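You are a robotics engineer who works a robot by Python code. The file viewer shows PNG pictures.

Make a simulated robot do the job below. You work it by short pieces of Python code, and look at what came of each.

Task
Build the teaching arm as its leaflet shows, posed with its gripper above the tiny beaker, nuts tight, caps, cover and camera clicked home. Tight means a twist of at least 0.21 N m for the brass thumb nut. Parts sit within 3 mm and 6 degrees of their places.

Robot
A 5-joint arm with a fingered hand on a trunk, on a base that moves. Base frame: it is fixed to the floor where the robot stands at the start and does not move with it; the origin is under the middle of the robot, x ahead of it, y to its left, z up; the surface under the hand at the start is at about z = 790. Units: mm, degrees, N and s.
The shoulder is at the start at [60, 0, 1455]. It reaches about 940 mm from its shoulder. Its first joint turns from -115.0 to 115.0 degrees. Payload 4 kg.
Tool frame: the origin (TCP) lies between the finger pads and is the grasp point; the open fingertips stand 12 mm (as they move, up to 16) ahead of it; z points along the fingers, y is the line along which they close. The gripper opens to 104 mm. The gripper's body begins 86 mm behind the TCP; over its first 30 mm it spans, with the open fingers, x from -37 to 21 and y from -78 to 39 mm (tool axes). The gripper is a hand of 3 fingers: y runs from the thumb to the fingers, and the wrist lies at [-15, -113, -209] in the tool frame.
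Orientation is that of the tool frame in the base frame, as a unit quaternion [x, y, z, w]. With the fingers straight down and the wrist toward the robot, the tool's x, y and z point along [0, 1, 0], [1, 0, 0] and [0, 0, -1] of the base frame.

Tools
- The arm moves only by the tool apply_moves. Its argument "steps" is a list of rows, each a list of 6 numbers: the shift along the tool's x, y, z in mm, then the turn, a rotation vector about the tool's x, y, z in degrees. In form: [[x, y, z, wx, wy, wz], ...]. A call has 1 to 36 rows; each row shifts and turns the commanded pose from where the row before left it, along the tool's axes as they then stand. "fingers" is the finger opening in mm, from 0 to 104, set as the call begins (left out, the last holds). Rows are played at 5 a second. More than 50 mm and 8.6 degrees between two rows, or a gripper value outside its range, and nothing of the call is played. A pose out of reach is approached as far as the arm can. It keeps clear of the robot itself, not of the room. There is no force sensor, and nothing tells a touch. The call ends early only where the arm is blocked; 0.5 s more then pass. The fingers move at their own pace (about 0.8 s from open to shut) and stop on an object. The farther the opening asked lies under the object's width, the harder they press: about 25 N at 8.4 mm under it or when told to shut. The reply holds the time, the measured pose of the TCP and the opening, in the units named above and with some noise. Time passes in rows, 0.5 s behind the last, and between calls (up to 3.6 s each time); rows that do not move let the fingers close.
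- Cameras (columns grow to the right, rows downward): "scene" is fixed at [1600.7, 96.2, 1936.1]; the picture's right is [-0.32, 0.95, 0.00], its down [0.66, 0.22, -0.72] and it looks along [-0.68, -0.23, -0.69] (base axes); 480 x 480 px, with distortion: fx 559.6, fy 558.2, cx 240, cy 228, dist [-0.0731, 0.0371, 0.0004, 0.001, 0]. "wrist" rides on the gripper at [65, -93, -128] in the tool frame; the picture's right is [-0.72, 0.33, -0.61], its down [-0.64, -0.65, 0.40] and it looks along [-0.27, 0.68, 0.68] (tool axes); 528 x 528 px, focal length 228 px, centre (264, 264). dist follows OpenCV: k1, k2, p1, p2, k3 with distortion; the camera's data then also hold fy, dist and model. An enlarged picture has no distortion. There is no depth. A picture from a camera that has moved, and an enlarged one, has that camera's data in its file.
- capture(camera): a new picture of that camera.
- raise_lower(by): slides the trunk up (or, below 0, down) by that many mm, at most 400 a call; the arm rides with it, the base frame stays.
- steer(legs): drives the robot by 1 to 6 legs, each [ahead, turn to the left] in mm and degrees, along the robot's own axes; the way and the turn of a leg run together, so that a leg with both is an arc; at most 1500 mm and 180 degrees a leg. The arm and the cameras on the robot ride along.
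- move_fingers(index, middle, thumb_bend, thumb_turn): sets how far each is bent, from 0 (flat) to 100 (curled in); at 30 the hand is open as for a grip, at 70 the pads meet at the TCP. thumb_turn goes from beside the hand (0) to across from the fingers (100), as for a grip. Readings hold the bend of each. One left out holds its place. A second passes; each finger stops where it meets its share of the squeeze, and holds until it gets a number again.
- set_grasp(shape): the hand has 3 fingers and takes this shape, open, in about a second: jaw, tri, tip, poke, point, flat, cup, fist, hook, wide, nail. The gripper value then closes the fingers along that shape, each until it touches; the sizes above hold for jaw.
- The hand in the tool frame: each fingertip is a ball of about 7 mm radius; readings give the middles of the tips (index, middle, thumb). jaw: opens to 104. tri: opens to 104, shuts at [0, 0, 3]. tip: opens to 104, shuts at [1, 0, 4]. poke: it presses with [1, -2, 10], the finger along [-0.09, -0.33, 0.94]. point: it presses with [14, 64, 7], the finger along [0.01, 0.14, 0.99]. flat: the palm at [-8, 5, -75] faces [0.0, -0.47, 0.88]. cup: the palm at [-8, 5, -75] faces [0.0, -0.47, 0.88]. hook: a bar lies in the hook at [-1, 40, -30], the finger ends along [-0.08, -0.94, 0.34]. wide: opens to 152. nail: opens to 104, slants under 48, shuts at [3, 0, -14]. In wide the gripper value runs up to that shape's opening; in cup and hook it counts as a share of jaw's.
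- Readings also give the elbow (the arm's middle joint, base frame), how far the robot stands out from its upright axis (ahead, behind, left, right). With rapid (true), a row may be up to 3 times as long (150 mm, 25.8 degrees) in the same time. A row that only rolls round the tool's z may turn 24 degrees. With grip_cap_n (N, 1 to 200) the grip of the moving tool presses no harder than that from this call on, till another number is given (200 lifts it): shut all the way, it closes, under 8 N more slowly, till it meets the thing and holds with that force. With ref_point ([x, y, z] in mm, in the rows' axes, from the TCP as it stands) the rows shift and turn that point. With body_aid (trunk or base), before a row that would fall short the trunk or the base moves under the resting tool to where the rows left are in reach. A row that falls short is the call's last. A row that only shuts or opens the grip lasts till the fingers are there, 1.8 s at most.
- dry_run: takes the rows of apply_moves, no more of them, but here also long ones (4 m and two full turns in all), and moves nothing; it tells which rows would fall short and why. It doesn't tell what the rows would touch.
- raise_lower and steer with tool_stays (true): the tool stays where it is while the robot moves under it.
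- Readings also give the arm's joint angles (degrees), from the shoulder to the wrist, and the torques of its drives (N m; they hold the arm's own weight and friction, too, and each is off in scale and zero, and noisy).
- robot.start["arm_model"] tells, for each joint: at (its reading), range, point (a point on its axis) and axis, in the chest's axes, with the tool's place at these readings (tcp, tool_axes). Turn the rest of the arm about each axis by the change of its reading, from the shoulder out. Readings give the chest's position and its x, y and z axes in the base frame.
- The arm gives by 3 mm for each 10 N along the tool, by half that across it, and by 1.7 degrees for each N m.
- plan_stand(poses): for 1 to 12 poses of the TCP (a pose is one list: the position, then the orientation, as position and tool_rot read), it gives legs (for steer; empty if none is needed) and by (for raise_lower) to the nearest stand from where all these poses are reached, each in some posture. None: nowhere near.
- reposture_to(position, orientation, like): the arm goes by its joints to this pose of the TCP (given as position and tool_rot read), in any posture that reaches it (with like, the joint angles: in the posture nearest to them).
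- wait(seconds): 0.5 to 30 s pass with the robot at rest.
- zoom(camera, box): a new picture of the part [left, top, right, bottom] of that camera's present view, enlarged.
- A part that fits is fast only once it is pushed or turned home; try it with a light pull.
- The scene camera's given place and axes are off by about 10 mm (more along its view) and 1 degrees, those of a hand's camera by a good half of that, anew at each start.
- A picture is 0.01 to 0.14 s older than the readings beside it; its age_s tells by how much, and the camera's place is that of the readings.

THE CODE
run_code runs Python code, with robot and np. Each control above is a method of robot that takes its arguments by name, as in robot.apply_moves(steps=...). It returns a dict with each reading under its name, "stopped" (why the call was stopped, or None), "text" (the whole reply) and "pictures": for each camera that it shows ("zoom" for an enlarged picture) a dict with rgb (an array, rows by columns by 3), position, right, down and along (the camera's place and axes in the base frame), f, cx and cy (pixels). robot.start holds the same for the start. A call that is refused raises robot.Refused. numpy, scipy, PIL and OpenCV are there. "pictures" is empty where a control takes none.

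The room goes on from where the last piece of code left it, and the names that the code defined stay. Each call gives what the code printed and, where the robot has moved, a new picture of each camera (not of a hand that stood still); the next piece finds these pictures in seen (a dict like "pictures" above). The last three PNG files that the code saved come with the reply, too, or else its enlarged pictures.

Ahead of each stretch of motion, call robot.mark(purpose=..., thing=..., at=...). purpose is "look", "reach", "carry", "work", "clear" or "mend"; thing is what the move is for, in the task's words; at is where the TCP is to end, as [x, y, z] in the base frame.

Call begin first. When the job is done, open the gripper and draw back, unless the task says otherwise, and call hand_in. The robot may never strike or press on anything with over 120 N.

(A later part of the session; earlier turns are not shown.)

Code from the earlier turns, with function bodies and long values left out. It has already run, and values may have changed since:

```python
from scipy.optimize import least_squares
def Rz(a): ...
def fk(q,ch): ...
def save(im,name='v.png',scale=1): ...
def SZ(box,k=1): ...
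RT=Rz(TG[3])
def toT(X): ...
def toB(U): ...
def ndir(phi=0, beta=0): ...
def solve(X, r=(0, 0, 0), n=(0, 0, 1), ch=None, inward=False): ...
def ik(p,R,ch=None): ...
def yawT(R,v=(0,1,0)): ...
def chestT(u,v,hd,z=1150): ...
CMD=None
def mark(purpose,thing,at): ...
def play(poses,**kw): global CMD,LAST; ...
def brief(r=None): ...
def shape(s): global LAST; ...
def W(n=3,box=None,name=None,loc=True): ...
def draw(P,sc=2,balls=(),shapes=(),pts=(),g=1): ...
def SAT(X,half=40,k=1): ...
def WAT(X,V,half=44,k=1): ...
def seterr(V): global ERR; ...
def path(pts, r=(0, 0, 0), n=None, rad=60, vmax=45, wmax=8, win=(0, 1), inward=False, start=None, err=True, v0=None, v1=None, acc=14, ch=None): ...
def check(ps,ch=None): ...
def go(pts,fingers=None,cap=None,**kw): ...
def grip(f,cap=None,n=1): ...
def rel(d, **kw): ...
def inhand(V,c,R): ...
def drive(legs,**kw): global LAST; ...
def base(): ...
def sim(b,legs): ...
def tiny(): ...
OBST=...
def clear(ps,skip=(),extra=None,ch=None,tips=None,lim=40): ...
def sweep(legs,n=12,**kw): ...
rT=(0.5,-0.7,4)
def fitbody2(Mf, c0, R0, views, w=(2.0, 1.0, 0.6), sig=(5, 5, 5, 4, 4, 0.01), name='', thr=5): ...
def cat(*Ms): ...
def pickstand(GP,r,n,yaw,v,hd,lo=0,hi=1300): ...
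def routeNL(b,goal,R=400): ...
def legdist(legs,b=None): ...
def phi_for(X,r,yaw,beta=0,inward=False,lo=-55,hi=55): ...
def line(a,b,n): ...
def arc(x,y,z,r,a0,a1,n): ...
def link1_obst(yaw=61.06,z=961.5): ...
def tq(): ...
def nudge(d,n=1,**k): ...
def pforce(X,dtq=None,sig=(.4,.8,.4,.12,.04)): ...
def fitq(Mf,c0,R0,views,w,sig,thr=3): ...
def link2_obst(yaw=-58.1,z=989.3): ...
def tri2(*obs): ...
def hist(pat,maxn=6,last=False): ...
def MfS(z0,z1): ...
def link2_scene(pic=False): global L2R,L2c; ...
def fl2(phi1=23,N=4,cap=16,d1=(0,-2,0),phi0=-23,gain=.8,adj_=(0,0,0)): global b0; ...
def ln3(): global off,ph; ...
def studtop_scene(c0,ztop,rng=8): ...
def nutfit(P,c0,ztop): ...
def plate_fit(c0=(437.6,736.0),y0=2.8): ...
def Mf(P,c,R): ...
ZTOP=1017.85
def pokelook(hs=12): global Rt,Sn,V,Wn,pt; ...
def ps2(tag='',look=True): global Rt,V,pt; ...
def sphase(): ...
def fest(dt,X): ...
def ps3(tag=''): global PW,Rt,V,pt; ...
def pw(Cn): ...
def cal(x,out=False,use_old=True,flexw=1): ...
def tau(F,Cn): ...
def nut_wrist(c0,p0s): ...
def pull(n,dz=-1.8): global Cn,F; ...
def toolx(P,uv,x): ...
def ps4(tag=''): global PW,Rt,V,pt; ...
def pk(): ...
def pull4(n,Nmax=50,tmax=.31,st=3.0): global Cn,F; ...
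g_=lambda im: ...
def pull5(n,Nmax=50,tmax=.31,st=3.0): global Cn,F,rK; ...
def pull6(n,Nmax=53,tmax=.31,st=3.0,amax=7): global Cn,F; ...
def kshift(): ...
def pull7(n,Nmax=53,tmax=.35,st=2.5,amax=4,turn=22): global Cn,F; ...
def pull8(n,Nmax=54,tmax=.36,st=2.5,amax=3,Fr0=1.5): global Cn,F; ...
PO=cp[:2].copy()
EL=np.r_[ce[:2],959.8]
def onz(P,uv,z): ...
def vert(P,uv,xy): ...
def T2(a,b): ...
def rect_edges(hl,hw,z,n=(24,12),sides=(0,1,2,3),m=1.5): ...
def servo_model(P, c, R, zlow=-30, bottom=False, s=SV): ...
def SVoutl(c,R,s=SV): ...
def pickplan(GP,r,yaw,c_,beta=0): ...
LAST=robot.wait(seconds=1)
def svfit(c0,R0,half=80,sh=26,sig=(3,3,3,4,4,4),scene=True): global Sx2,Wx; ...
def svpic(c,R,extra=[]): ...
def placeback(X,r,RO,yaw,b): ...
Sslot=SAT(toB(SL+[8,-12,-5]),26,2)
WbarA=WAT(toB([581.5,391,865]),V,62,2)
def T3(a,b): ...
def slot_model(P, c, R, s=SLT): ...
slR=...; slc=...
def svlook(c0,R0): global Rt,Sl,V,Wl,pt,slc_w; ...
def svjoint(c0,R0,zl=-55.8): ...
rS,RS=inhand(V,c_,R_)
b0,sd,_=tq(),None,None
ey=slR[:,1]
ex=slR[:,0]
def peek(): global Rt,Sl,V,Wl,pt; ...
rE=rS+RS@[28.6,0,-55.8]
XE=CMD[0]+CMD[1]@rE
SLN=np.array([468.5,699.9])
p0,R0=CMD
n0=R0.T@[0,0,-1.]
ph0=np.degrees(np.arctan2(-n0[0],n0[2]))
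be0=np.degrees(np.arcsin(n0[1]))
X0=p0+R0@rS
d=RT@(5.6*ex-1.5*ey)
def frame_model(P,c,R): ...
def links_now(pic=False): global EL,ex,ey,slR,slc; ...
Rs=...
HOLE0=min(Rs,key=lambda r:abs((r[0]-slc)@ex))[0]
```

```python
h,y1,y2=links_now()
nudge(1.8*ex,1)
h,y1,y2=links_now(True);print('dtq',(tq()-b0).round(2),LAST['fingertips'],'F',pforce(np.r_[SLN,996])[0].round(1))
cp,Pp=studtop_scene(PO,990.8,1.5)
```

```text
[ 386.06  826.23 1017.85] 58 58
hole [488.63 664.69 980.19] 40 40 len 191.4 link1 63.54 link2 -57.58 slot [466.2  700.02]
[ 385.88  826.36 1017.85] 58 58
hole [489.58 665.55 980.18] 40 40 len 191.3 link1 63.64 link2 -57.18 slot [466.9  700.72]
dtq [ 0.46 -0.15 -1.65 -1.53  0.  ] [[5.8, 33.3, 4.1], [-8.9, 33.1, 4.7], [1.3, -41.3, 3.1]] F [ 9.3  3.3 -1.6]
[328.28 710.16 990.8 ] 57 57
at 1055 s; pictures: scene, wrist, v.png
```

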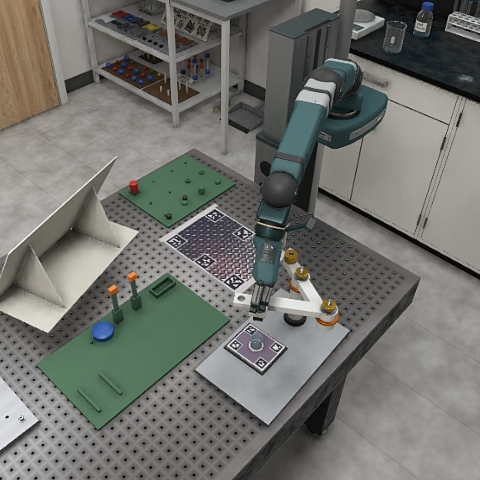

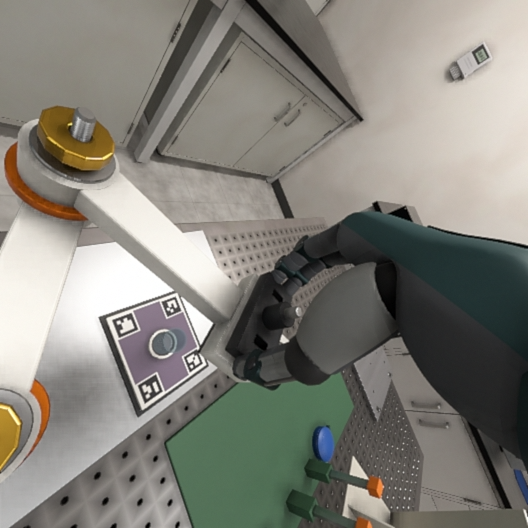

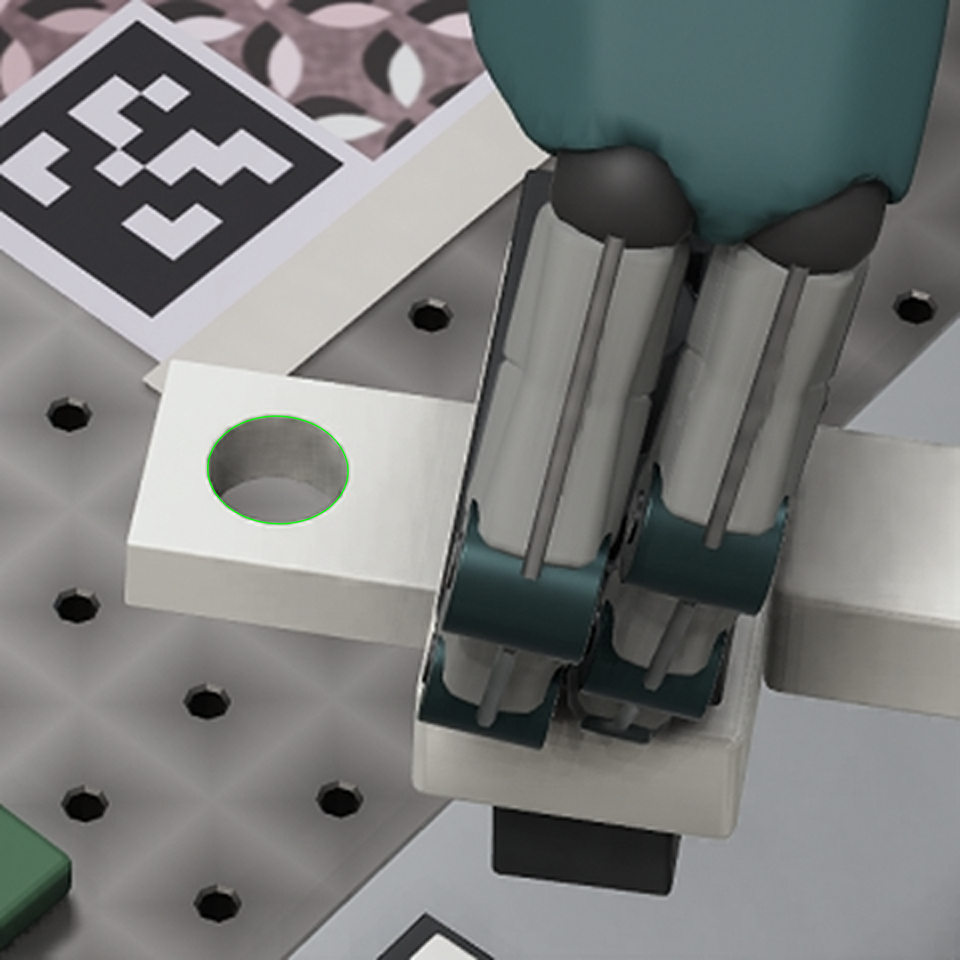

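```python
nudge(-5*ex+1.2*ey+[0,0,-1.5],2)
mark('clear','servo',CMD[0]+RT@[0,0,85])
grip(86,None,3)
rel([[0,0,30],[-12,-8,90]],vmax=25,v0=6,rad=15);brief()
h,y1,y2=links_now()
V=W();pt,Rt=seterr(V)
slc=np.r_[EL[:2]+149.5*Rz(y2)[:2,0],988.1];slR=Rz(y2+90);ex,ey=slR[:,0],slR[:,1]
Wx=WAT(toB(slc+[0,0,10]),V,60,2);Sx2=SAT(toB(slc+[0,0,5]),26,2)
Mtop=lambda P,c,R:servo_model(P,c,R,0)
svc,svR=fitbody2(Mtop,slc+[0,0,11.1],slR,[Sx2,Wx],w=(3,2,1,.5),sig=(2,2,3,2,2,2),thr=2);svpic(svc,svR)
```

```text
t 1059 T [ 458.5  694.4 1090.1] gap 85.2 q [ 68.8  53.5  46.2  42.2 -13. ] yawT 32.4 tips [[5.7, 49.3, 4.1], [-11.7, 49.9, 4.1], [0.0, -51.0, 2.5]] bend [37.0, 37.0, 38.0, 98.0]
   meas-cmd (T) [-0.49 -2.03 -1.11] rot [-0.18 -0.3   0.27] tq [ -0.48 -32.55  -6.58  -0.55   0.03]
[ 385.64  826.47 1017.85] 59 59
hole [487.92 664.71 980.19] 40 40 len 191.4 link1 63.76 link2 -57.70 slot [465.54 700.11]
locate n 123 rms 0.29 shift(T) [-3.13 -0.62 -0.79] rot [-0.03  0.12 -0.06]
true T [ 456.17  693.24 1089.79] ERR(T) [-2.83 -3.19 -1.42] rot err(T) [-0.14 -0.27  0.33]
 c [465.94 700.24 999.75] yaw 32.29 tilt(u,v) [ 0.43 -0.44] inl 184 / 267 med 0.15
at 1059 s; pictures: scene, wrist, v.png
```

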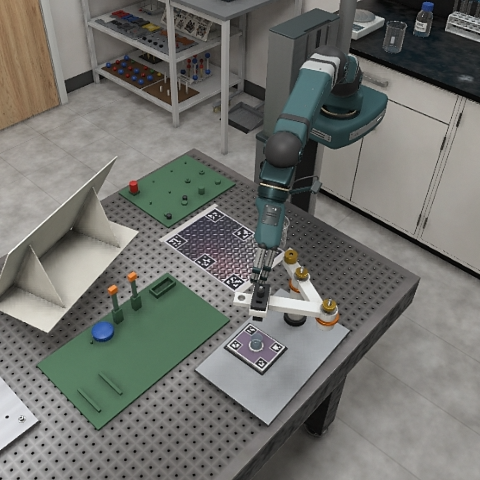

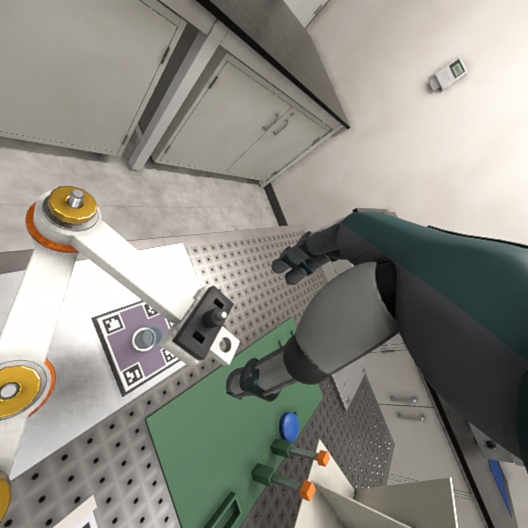

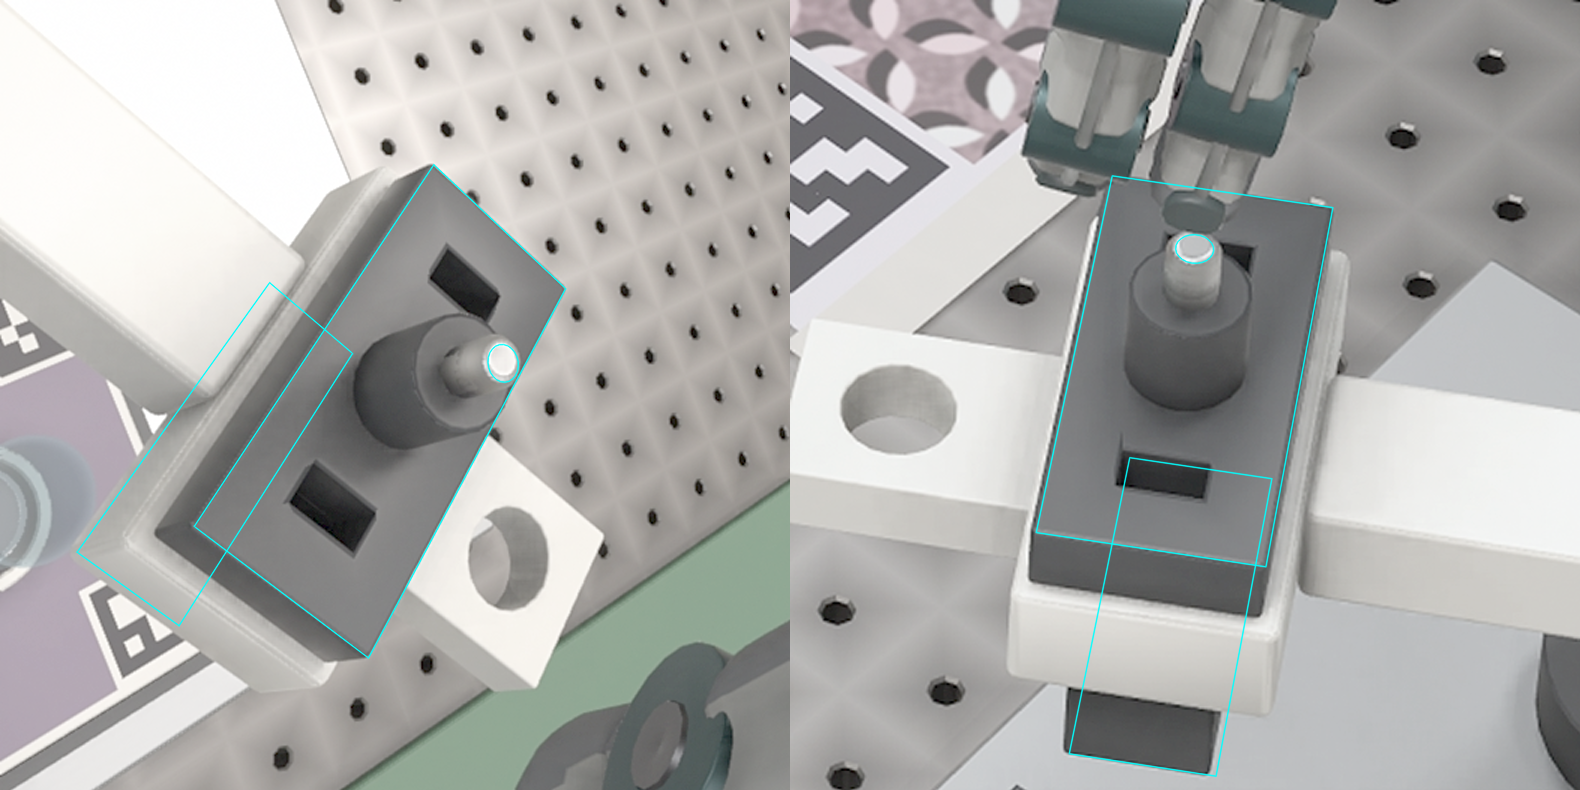

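```python
for k in('servo','servoL','servoR'): OBST.pop(k)
link1_obst(63.7);link2_obst(-57.7)
OBST['ring2']=(*EL[:2],960,969,26);OBST['w2']=(*EL[:2],989,1005,17.6)
OBST['svstud']=(*svc[:2],1000,1025.5,4);OBST['svboss']=(*svc[:2],1000,1014.5,8.5)
for i,x in enumerate((-20,0,20)): OBST['svfl%d'%i]=(*(svc[:2]+x*ex[:2]),943,1000,19)
OBST['svholder']=(492,391,797,811.5,37)
SbarA=SAT(toB([581.5,391,862]),30,2);SbarB=SAT(toB([641,391,862]),30,2)
Wb2=WAT(toB([611,391,865]),V,60,2)
save(np.hstack([draw(SbarA,1.65,g=.8)[:790,:790],draw(SbarB,1.65,g=.8)[:790,:790]]),'a.png')
save(np.hstack([draw(WbarA,1.5,g=.8)[:790,:790],draw(Wb2,1.5,g=.8)[:790,:790]]),'b.png')
```

```text
at 1059 s; pictures: a.png, b.png
```

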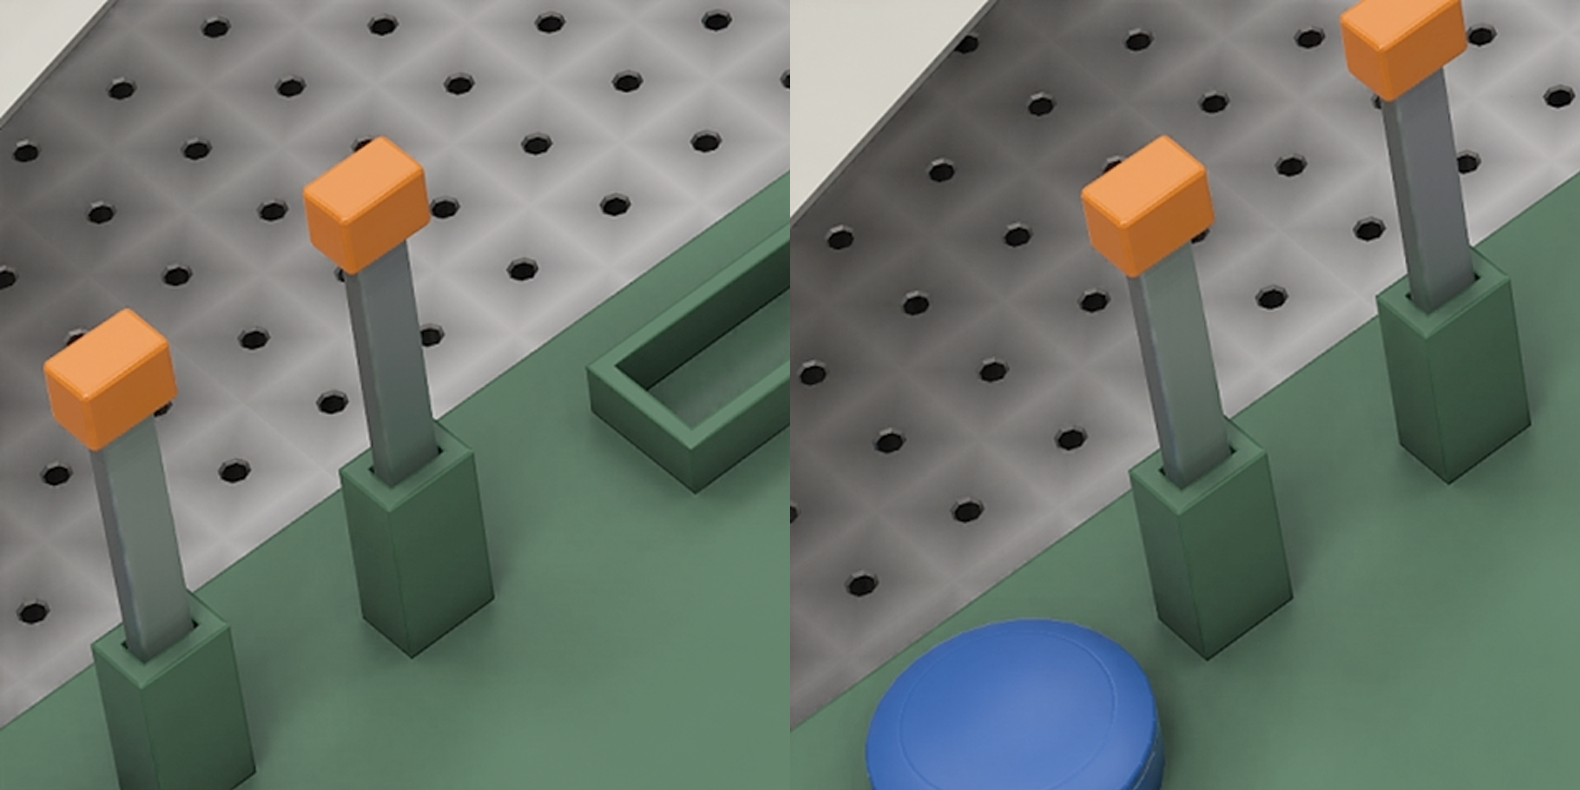

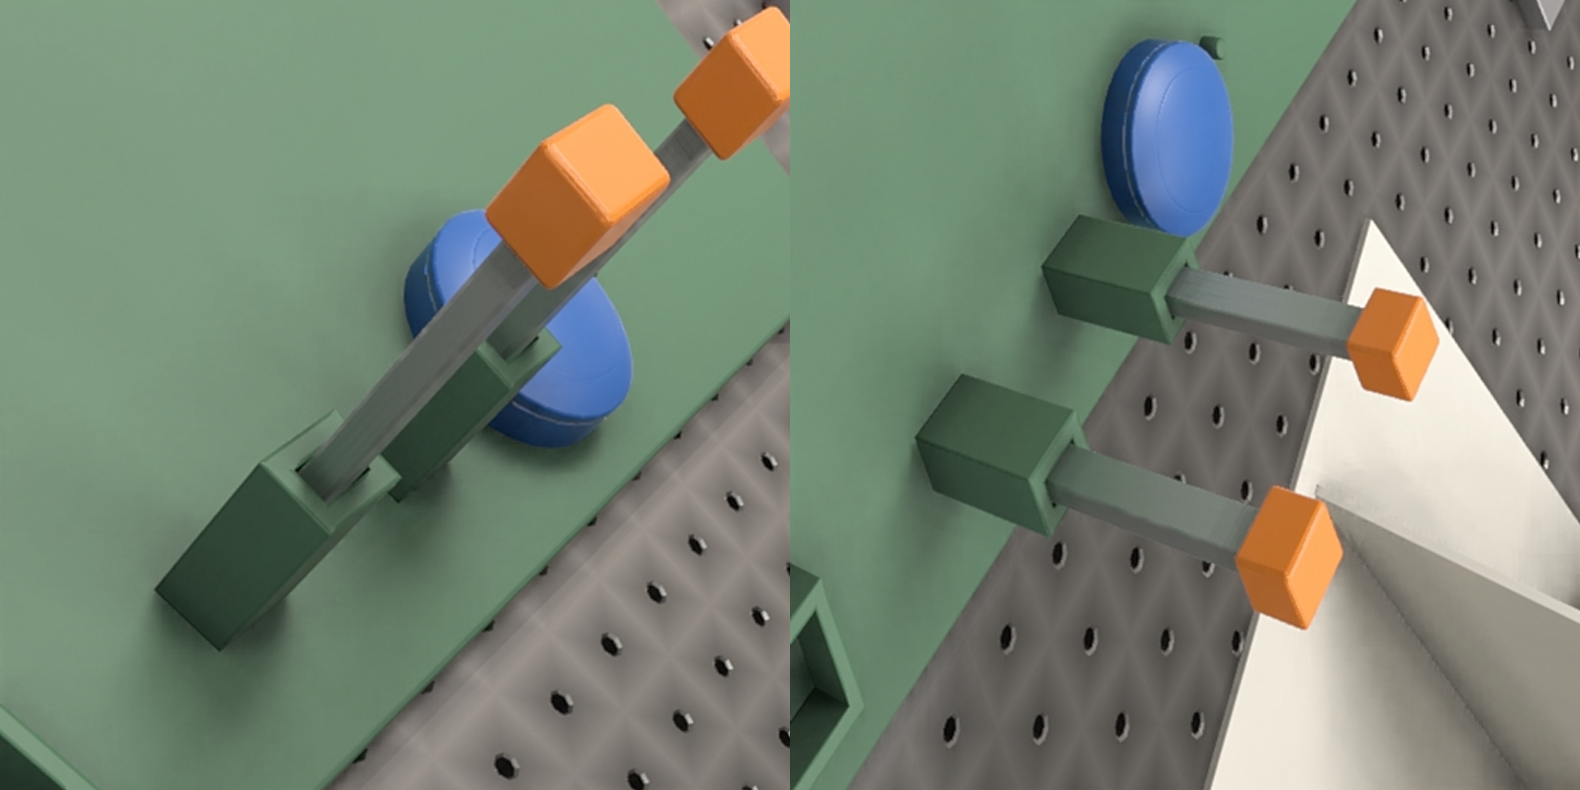

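```python
def T4(a,b,c):
    X,e=tri2((SbarA,np.array(a)/1.65),(WbarA,np.array(b)/1.5),(Wb2,(np.array(c)-[790,0])/1.5));return X.round(1),e
print('holder top -u+v',T4((473,451),(262,462),(1029,484)))
print('holder foot -u+v',T4((494,598),(156,590),(916,437)))
print('head top -u+v',T4((422,172),(547,141),(1284,573)))
print('head bottom -u+v',T4((431,221),(485,214),(1237,561)))
BR=dict(hl=9.5,hw=6.3,hh=13.2,bl=5.75,bw=2.95,L=124)
def box_sil(hl,hw,z0,z1,o,n=10,m=1.5,mid=True,rr=0):
    sx,sy=np.sign(o[0]),np.sign(o[1]);E=[]
    cs=[(sx,-sy),(-sx,sy)]+([(sx,sy)] if mid else [])
    for a,b in cs: E.append(line([a*(hl-rr),b*(hw-rr),z0+m],[a*(hl-rr),b*(hw-rr),z1-m],n))
    return E
def bar_model(P,c,R,zlow=-80,foot=False,s=None,ztop=None):
    # origin: middle of the head's top; x along the wide side
    s=s or BR;o=R.T@(toT(P['position'])-c);sx,sy=np.sign(o[0]),np.sign(o[1]);near=[0 if sy>0 else 1,2 if sx>0 else 3];far=[1 if sy>0 else 0,3 if sx>0 else 2];rr=.3
    E=rect_edges(s['hl']-rr,s['hw']-rr,-rr,n=(12,8),sides=far)+rect_edges(s['hl']-rr,s['hw']-rr,-s['hh']+rr,n=(12,8),sides=near)+box_sil(s['hl'],s['hw'],-s['hh'],0,o,8,mid=False,rr=rr)
    E+=box_sil(s['bl'],s['bw'],zlow,ztop or -s['hh']-8,o,30,mid=False,rr=.1)
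    if foot: E+=rect_edges(s['bl'],s['bw'],-s['L'],n=(10,5),sides=near,m=.8)
    return cat(*E)
def BRoutl(c,R,s=None):
    s=s or BR;Rr=lambda a,b,z:np.array([[a,b,z],[-a,b,z],[-a,-b,z],[a,-b,z]])
    return [('x',toB(c+X@R.T)) for X in(Rr(s['hl'],s['hw'],0),Rr(s['hl'],s['hw'],-s['hh']),Rr(s['bl'],s['bw'],-s['L']))]
VA=[SbarA,WbarA,Wb2]
cA,RA=fitbody2(bar_model,np.array([581.5,391,922]),np.eye(3),VA,w=(2,1,.6),sig=(2,2,2,2,2,3),thr=2)
def refine(key,vals):
    sc=[fitq(lambda P,c,R:bar_model(P,c,R,s=dict(BR,**{key:v})),cA,RA,VA,(.7,.5),(1,1,1,1,1,1),thr=2)[2] for v in vals];BR[key]=vals[int(np.argmax(sc))];print(key,list(zip(vals,sc)))
for k,vs in(('hl',[9,9.3,9.6,9.9,10.2]),('hw',[5.9,6.2,6.5,6.8]),('hh',[12.4,12.8,13.2,13.6,14]),('bl',[5.4,5.6,5.8,6]),('bw',[2.7,2.9,3.1,3.3])): refine(k,vs)
cA,RA=fitbody2(bar_model,cA,RA,VA,w=(1,.6),sig=(2,2,2,2,2,3),thr=2)
cB,RB=fitbody2(bar_model,np.array([641.1,391.2,922]),np.eye(3),[SbarB,Wb2],w=(2,1,.6),sig=(2,2,2,2,2,3),thr=2)
save(np.hstack([draw(SbarA,1.65,(),BRoutl(cA,RA)+BRoutl(cB,RB),g=.8)[:790,:790],draw(Wb2,1.5,(),BRoutl(cA,RA)+BRoutl(cB,RB),g=.8)[:790,:790]]))
hist('pickstand\(',3,last=True)
```

```text
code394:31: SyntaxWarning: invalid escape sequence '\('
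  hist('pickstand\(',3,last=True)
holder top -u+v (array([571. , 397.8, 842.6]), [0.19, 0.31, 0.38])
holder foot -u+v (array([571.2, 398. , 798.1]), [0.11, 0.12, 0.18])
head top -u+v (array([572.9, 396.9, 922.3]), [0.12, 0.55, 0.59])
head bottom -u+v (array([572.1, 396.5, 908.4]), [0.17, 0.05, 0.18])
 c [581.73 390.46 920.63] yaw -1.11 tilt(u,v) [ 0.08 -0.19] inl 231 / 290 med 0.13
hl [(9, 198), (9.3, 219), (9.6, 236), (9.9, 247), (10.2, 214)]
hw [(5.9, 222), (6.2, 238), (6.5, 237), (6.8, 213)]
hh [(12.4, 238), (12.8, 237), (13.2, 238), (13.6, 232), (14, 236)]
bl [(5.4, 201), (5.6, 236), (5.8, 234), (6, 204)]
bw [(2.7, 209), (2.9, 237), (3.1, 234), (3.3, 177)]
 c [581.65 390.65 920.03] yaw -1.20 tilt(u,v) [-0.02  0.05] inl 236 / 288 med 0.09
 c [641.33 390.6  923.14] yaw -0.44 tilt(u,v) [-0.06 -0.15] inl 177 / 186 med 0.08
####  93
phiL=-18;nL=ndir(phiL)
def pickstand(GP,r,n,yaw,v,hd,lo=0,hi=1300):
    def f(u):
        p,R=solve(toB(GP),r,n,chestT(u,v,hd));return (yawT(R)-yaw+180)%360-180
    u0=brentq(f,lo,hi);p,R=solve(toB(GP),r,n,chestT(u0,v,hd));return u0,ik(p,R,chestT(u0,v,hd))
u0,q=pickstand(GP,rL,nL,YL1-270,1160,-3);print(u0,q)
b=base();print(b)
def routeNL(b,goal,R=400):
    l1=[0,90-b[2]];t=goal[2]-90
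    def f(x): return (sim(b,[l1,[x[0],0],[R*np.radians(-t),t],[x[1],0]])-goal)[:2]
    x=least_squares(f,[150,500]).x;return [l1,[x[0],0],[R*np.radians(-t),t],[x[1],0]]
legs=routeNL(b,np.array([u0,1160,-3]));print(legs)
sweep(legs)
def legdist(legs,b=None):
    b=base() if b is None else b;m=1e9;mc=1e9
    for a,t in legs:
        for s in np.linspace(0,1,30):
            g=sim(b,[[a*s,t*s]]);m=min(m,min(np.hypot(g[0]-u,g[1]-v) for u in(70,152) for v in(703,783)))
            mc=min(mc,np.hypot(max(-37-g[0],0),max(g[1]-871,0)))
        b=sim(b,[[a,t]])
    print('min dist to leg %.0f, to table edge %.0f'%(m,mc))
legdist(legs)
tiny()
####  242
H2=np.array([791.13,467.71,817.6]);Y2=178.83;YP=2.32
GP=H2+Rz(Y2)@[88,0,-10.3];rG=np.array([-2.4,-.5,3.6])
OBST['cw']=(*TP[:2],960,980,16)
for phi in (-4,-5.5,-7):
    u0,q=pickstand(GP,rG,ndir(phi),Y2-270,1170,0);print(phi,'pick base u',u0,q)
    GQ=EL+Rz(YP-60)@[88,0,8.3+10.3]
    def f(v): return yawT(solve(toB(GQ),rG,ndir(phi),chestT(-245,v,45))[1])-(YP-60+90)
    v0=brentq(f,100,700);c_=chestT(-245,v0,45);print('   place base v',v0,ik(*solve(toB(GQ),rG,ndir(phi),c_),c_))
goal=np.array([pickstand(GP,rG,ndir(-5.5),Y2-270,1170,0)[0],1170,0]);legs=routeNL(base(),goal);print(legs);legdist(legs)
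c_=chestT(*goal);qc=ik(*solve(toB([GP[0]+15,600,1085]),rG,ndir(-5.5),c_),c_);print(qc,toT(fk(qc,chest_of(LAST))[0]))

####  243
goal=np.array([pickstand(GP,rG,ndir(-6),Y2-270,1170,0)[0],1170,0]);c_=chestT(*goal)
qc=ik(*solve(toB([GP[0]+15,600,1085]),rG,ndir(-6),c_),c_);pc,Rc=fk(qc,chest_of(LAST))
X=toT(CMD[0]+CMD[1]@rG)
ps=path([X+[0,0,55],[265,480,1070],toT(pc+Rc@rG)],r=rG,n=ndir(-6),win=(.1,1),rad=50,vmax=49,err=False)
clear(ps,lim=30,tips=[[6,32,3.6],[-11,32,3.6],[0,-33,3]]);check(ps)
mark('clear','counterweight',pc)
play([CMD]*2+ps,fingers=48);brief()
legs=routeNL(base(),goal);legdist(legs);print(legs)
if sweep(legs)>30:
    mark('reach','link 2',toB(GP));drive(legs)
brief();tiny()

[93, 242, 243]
at 1059 s; pictures: v.png
```

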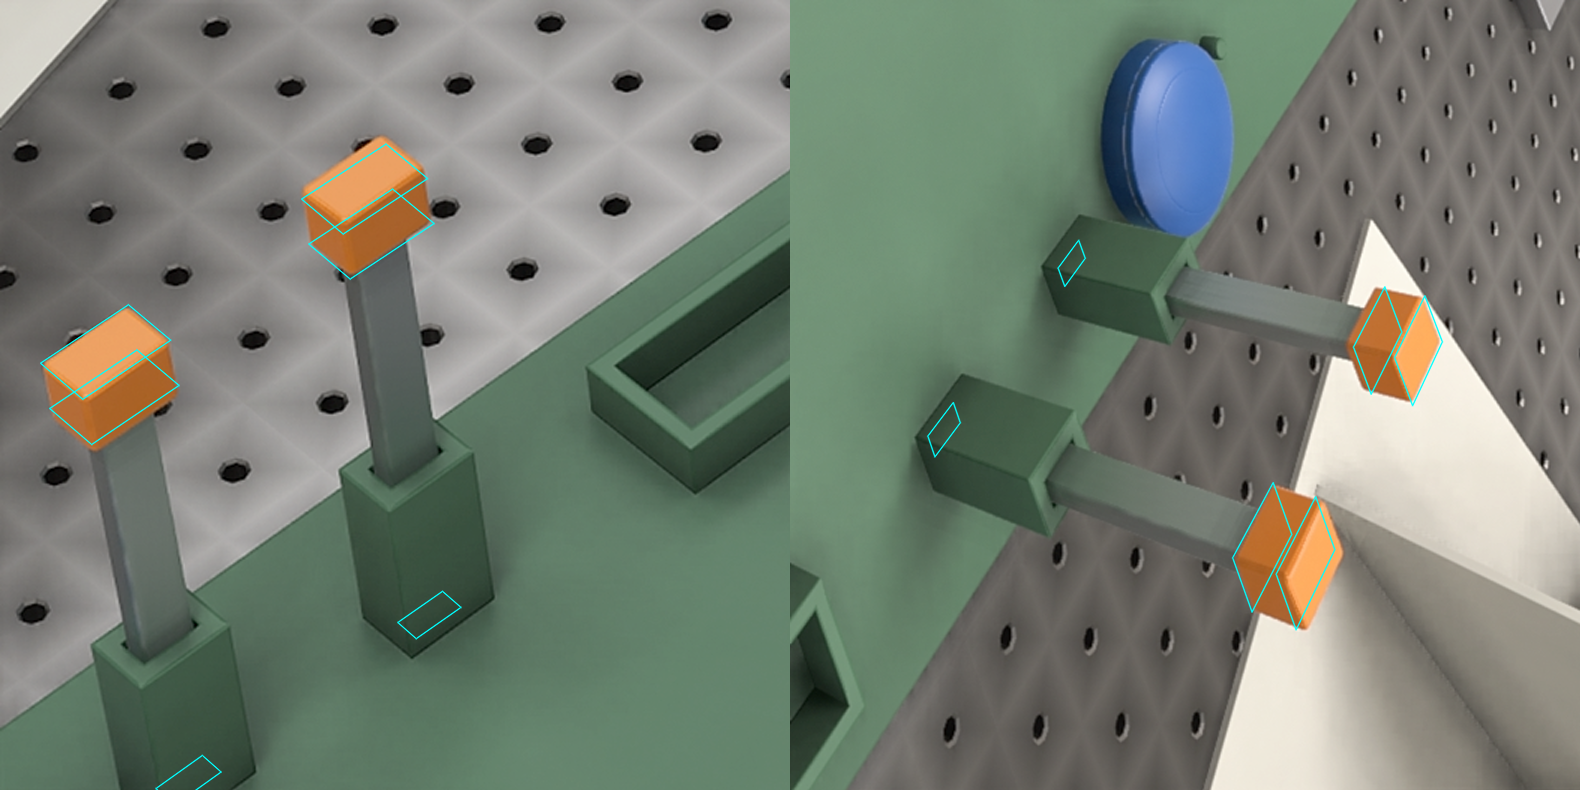

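```python
BR.update(hl=9.7,hw=6.35,hh=15.2,bl=5.7,bw=2.95,L=124.6)
cA,RA=fitbody2(bar_model,np.array([581.6,390.6,922.8]),np.eye(3),VA,w=(1.5,1,.6),sig=(2,2,2,2,2,3),thr=2)
cB,RB=fitbody2(bar_model,np.array([641.3,390.6,922.8]),np.eye(3),[SbarB,Wb2],w=(1.5,1,.6),sig=(2,2,2,2,2,3),thr=2)
print(rT)
YB=np.degrees(np.arctan2(svR[1,0],svR[0,0]))-90;S1_=svc+21*svR[:,0];S2_=svc-21*svR[:,0];print(YB,S1_,S2_)
for vb in(1140,1165):
  for phi in(10,14,18,22):
    s='v %d phi %d'%(vb,phi)
    for c in(cA,cB):
        try:
            u0,q=pickstand(c+[0,0,-7],rT,ndir(phi),-90.5,vb,0,lo=0,hi=700);c_=chestT(u0,vb,0);q2=ik(*solve(toB(c+[0,0,60]),rT,ndir(phi),c_),c_);s+=' | pick u %.0f q %s q3up %.0f'%(u0,q.round(0),q2[2])
        except Exception as e: s+=' | '+str(e)[:20]
    for X in(S1_,S2_):
        u0,q=pickstand(X+[0,0,125],rT,ndir(phi),YB-90,vb,0,lo=400,hi=1300);s+=' | place u %.0f q %s'%(u0,q.round(0))
    print(s)
save(draw(SZ([240,60,480,480] if False else [200,200,480,480],1),1.5))
```

```text
c [581.65 390.58 923.01] yaw -0.95 tilt(u,v) [-0.03 -0.04] inl 263 / 339 med 0.09
 c [641.33 390.67 923.  ] yaw -0.71 tilt(u,v) [-0.03 -0.09] inl 209 / 223 med 0.08
(0.5, -0.7, 4)
-57.7102350445369 [483.7  711.45 999.7 ] [448.19 689.02 999.79]
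v 1140 phi 10 | pick u 329 q [78. 65. 54. 23. 16.] q3up 54 | pick u 389 q [78. 65. 54. 23. 16.] q3up 54 | place u 812 q [135.  15. 103.  24.  16.] | place u 799 q [135.  20.  96.  26.  16.]
v 1140 phi 14 | pick u 258 q [73. 69. 47. 25. 23.] q3up 46 | pick u 317 q [73. 69. 47. 25. 23.] q3up 47 | place u 744 q [130.   8. 113.  19.  23.] | place u 728 q [130.  13. 108.  21.  23.]
v 1140 phi 18 | pick u 187 q [68. 76. 34. 30. 28.] q3up 34 | pick u 247 q [68. 76. 34. 30. 28.] q3up 34 | place u 689 q [125.   2. 121.  16.  28.] | place u 670 q [125.   7. 116.  17.  28.]
v 1140 phi 22 | pick u 119 q [nan nan nan nan nan] q3up nan | pick u 179 q [nan nan nan nan nan] q3up nan | place u 644 q [121.  -2. 127.  13.  34.] | place u 622 q [121.   2. 122.  13.  34.]
v 1165 phi 10 | pick u 324 q [78. 72. 40. 30. 16.] q3up 40 | pick u 384 q [78. 72. 40. 30. 16.] q3up 40 | place u 837 q [135.  21.  95.  26.  16.] | place u 824 q [135.  26.  87.  28.  16.]
v 1165 phi 14 | pick u 250 q [73. 79. 26. 36. 23.] q3up 26 | pick u 310 q [73. 79. 26. 35. 23.] q3up 26 | place u 765 q [130.  13. 107.  21.  23.] | place u 748 q [130.  18. 101.  23.  23.]
v 1165 phi 18 | pick u 177 q [nan nan nan nan nan] q3up nan | pick u 237 q [nan nan nan nan nan] q3up nan | place u 707 q [125.   7. 115.  17.  28.] | place u 687 q [125.  11. 110.  18.  28.]
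v 1165 phi 22 | pick u 107 q [nan nan nan nan nan] q3up nan | pick u 167 q [nan nan nan nan nan] q3up nan | place u 659 q [121.   3. 122.  13.  34.] | place u 637 q [121.   7. 117.  14.  34.]
at 1059 s; pictures: v.png
```

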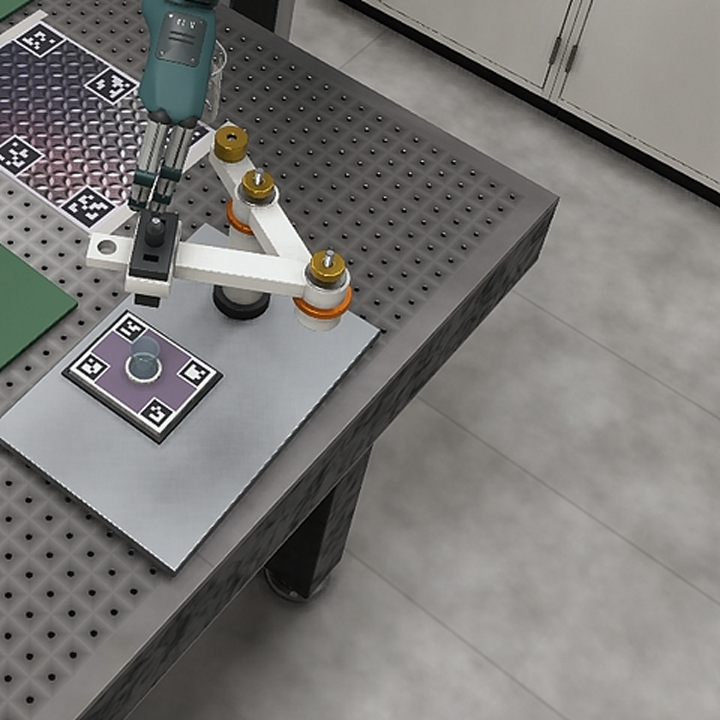

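```python
GPb=cA+[0,0,-7.4]
u0,q=pickstand(GPb,rT,ndir(16),-91,1145,0,lo=0,hi=700);goal=np.array([u0,1145,0]);print(goal,q)
legs=routeNL(base(),goal,R=330);print(np.round(legs,1));legdist(legs);sweep(legs)
c_=chestT(*goal);print('hand at goal',toT(fk(ik(*CMD),c_)[0]))
tiny()
```

```text
[ 228.1 1145.     0. ] [70.91 72.71 39.45 27.99 25.48]
[[  0.   -1. ]
 [475.4   0. ]
 [518.4 -90. ]
 [147.4   0. ]]
min dist to leg 319, to table edge 200
sweep clearance 58 at [-249.31  339.61   90.45] end [ 228.1 1145.     0. ]
hand at goal [ 573.41  432.57 1090.42]
at 1059 s; pictures: none.png
```

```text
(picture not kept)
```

```python
def routeNL2(b,goal,h=99,R=400):
    l1=[60,h-b[2]];t=goal[2]-h
    def f(x): return (sim(b,[l1,[x[0],0],[R*np.radians(-t),t],[x[1],0]])-goal)[:2]
    x=least_squares(f,[150,500]).x;return [l1,[x[0],0],[R*np.radians(-t),t],[x[1],0]]
goal=np.array([pickstand(GPb,rT,ndir(15.5),-91,1148,0,lo=0,hi=700)[0],1148,0])
for h,R in((99,400),(101,380),(102,400)):
    legs=routeNL2(base(),goal,h,R);print(h,R,np.round(legs,1).tolist());legdist(legs)
legs=routeNL2(base(),goal,102,400)
m=min(min(np.hypot(*(sim(base(),legs[:i]+[[legs[i][0]*s,legs[i][1]*s]])[:2]-[u,783])) for u in(70,152)) for i in range(4) for s in np.linspace(0,1,40));print(m)
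if m>350 and sweep(legs)>30:
    mark('reach','finger bar',toB(GPb));b=drive(legs[:3])
tiny()
```

```text
99 400 [[60.0, 8.0], [289.7, 0.0], [691.2, -99.0], [140.7, 0.0]]
min dist to leg 357, to table edge 212
101 380 [[60.0, 10.0], [301.8, 0.0], [669.9, -101.0], [176.0, 0.0]]
min dist to leg 365, to table edge 212
102 400 [[60.0, 11.0], [271.6, 0.0], [712.1, -102.0], [157.2, 0.0]]
min dist to leg 364, to table edge 212
363.94168097860404
sweep clearance 59 at [-249.31  339.61   90.99] end [ 235.89 1148.      0.  ]
base [  82.55 1149.65   -1.51] stopped None
at 1066 s; pictures: scene, wrist, none.png
```

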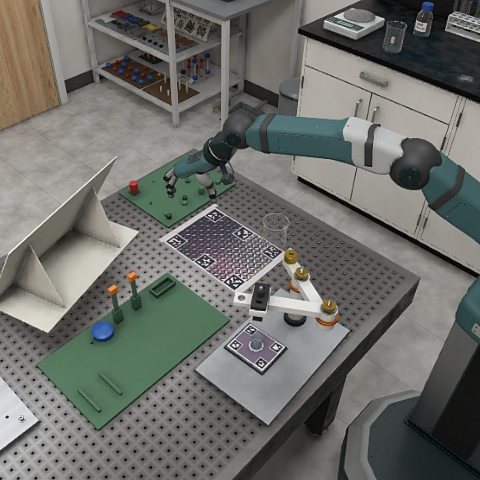

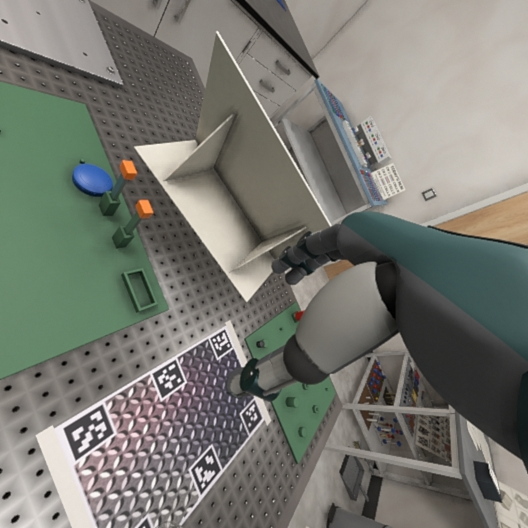

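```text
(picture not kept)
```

```python
u0=pickstand(GPb,rT,ndir(15.5),-91,1145.5,-1.5,lo=0,hi=700)[0]
b=drive([[u0-b[0],0]])
shape('tip')
ERR=RT@np.array([-1.,1.,1.])
f0=phi_for(GPb,rT,-91);print('phi',f0)
TT=[[1,23,4],[-11,40,-30],[0,-23,3]]
ps=path([GPb+[0,5,70],GPb+[0,0,30]],r=rT,n=ndir(f0,0),win=(0,.8),rad=40,v1=3,vmax=35);check(ps);clear(ps)
play(ps,fingers=32);brief()
V=W();pt,Rt=seterr(V);print('yaw',yawT(Rt))
def barlook(c0,R0,zlow=-78,half=90,sh=32,foot=False,sig=(3,3,3,3,3,3),scene=True,ztop=None,w=(2.5,1.5,.8,.5),zc=-45):
    global Wx,Sx2
    Wx=WAT(toB(c0+R0@[0,0,zc]),V,half,3);Sx2=SAT(toB(c0+R0@[0,0,zc]),sh,2)
    c,R,n,m=fitq(lambda P,c,R:bar_model(P,c,R,zlow,foot,ztop=ztop),c0,R0,[Sx2,Wx] if scene else [Wx],w,sig,thr=2)
    print('bar',c.round(2),'yaw %.2f'%np.degrees(np.arctan2(R[1,0],R[0,0])),'tilt',np.degrees(R[:2,2]).round(2),n,m,'foot',(c+R@[0,0,-BR['L']]).round(2))
    B=[(pt+Rt@np.array(t),7) for t in LAST['fingertips'][::2]]
    save(np.hstack([draw(Wx,790/Wx['rgb'].shape[0],B,BRoutl(c,R),g=.7)[:790,:790],draw(Sx2,1.65,B,BRoutl(c,R),g=.7)[:790,:790]]));return c,R
c_,R_=barlook(cA,RA)
```

```text
base [ 235.5  1143.91   -1.81] stopped None
phi 15.638174325125968
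rows 10 q range [ 68.75  53.11  42.66  28.78 -12.6 ] [69.6  68.55 47.03 41.78 24.95] ok
clear {}
t 1072 T [581.29 388.4  948.  ] gap 32.8 q [69.6 69.  41.9 29.4 24.7] yawT -90.8 tips [[0.3, 23.7, 4.6], [-9.4, -4.5, -47.3], [0.5, -23.8, 3.7]] bend [58.0, 93.0, 57.0, 100.0]
   meas-cmd (T) [ 0.21 -0.52 -0.33] rot [0.06 0.02 0.17] tq [  0.16 -35.26  -6.27  -0.68  -0.01]
locate n 104 rms 0.29 shift(T) [-2.11  0.44  0.18] rot [ 0.04  0.   -0.  ]
true T [579.9  388.02 948.3 ] ERR(T) [-1.18 -0.89 -0.03] rot err(T) [-0.05  0.04  0.22]
yaw -90.7823153879033
bar [581.75 390.57 922.89] yaw 0.25 tilt [-0.01 -0.38] 172 198 foot [581.76 391.4  798.29]
at 1072 s; pictures: scene, wrist, v.png
```

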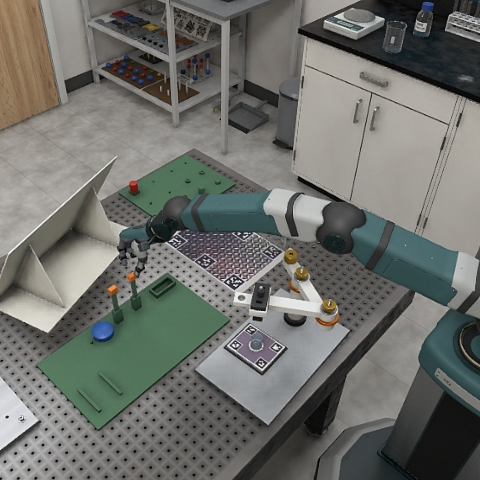

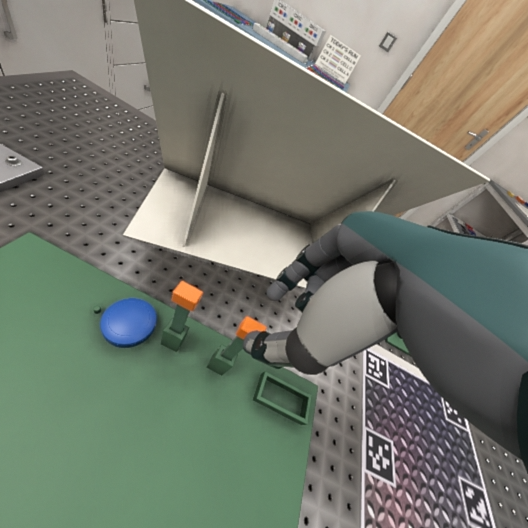

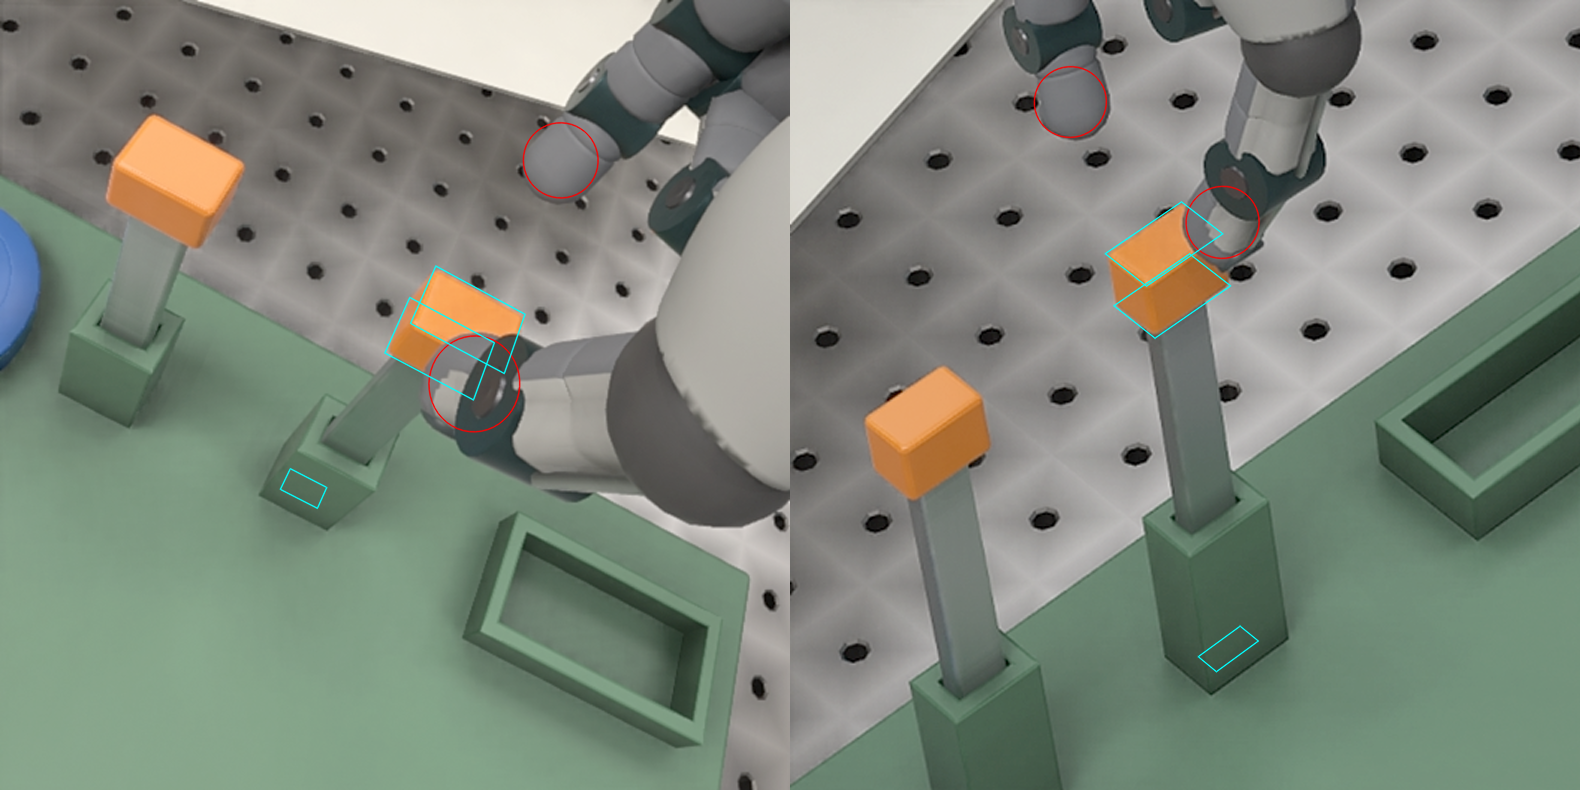

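```python
rT2=np.array([.5,-.3,4.0]);GPb=np.array([581.7,390.6,916.2])
f0=phi_for(GPb,rT2,-90.7,beta=-2)
go([GPb],r=rT2,n=ndir(f0,-2),vmax=14,v1=3)
V=W();pt,Rt=seterr(V);g=toT(pt+Rt@rT2);print('off',g-GPb)
if np.abs(g-GPb).max()>1.0: rel(GPb-g,vmax=4)
grip(0,8,3);LAST=robot.wait(seconds=1);brief()
V=W();pt,Rt=seterr(V);c_,R_=barlook(cA,RA);print(inhand(V,c_,R_)[0])
```

```text
locate n 85 rms 0.27 shift(T) [-1.31 -0.41 -0.2 ] rot [-0.04 -0.05  0.05]
true T [579.63 391.   920.51] ERR(T) [-1.66 -0.34  0.57] rot err(T) [-0.17 -0.15 -0.  ]
off [-0.47  0.54  0.6 ]
t 1076 T [582.08 390.59 919.8 ] gap 6.9 q [69.6 69.3 47.1 21.8 24.6] yawT -90.7 tips [[0.8, 9.3, 4.1], [-9.2, -2.6, -58.7], [-0.1, -14.0, 3.0]] bend [68.0, 100.0, 65.0, 100.0]
   meas-cmd (T) [ 0.8  -0.75 -0.14] rot [-0.17 -0.18  0.01] tq [ -0.45 -34.82  -6.11  -0.61  -0.04]
locate n 86 rms 0.28 shift(T) [-0.63  0.34  1.22] rot [ 0.02 -0.1  -0.01]
true T [579.59 390.46 919.96] ERR(T) [-1.7  -0.88  0.02] rot err(T) [-0.13 -0.14 -0.01]
bar [582.17 392.77 923.59] yaw 2.15 tilt [0.14 1.12] 165 189 foot [581.86 390.34 799.01]
[ 3.49 -2.21 -2.85]
at 1076 s; pictures: scene, wrist, v.png
```

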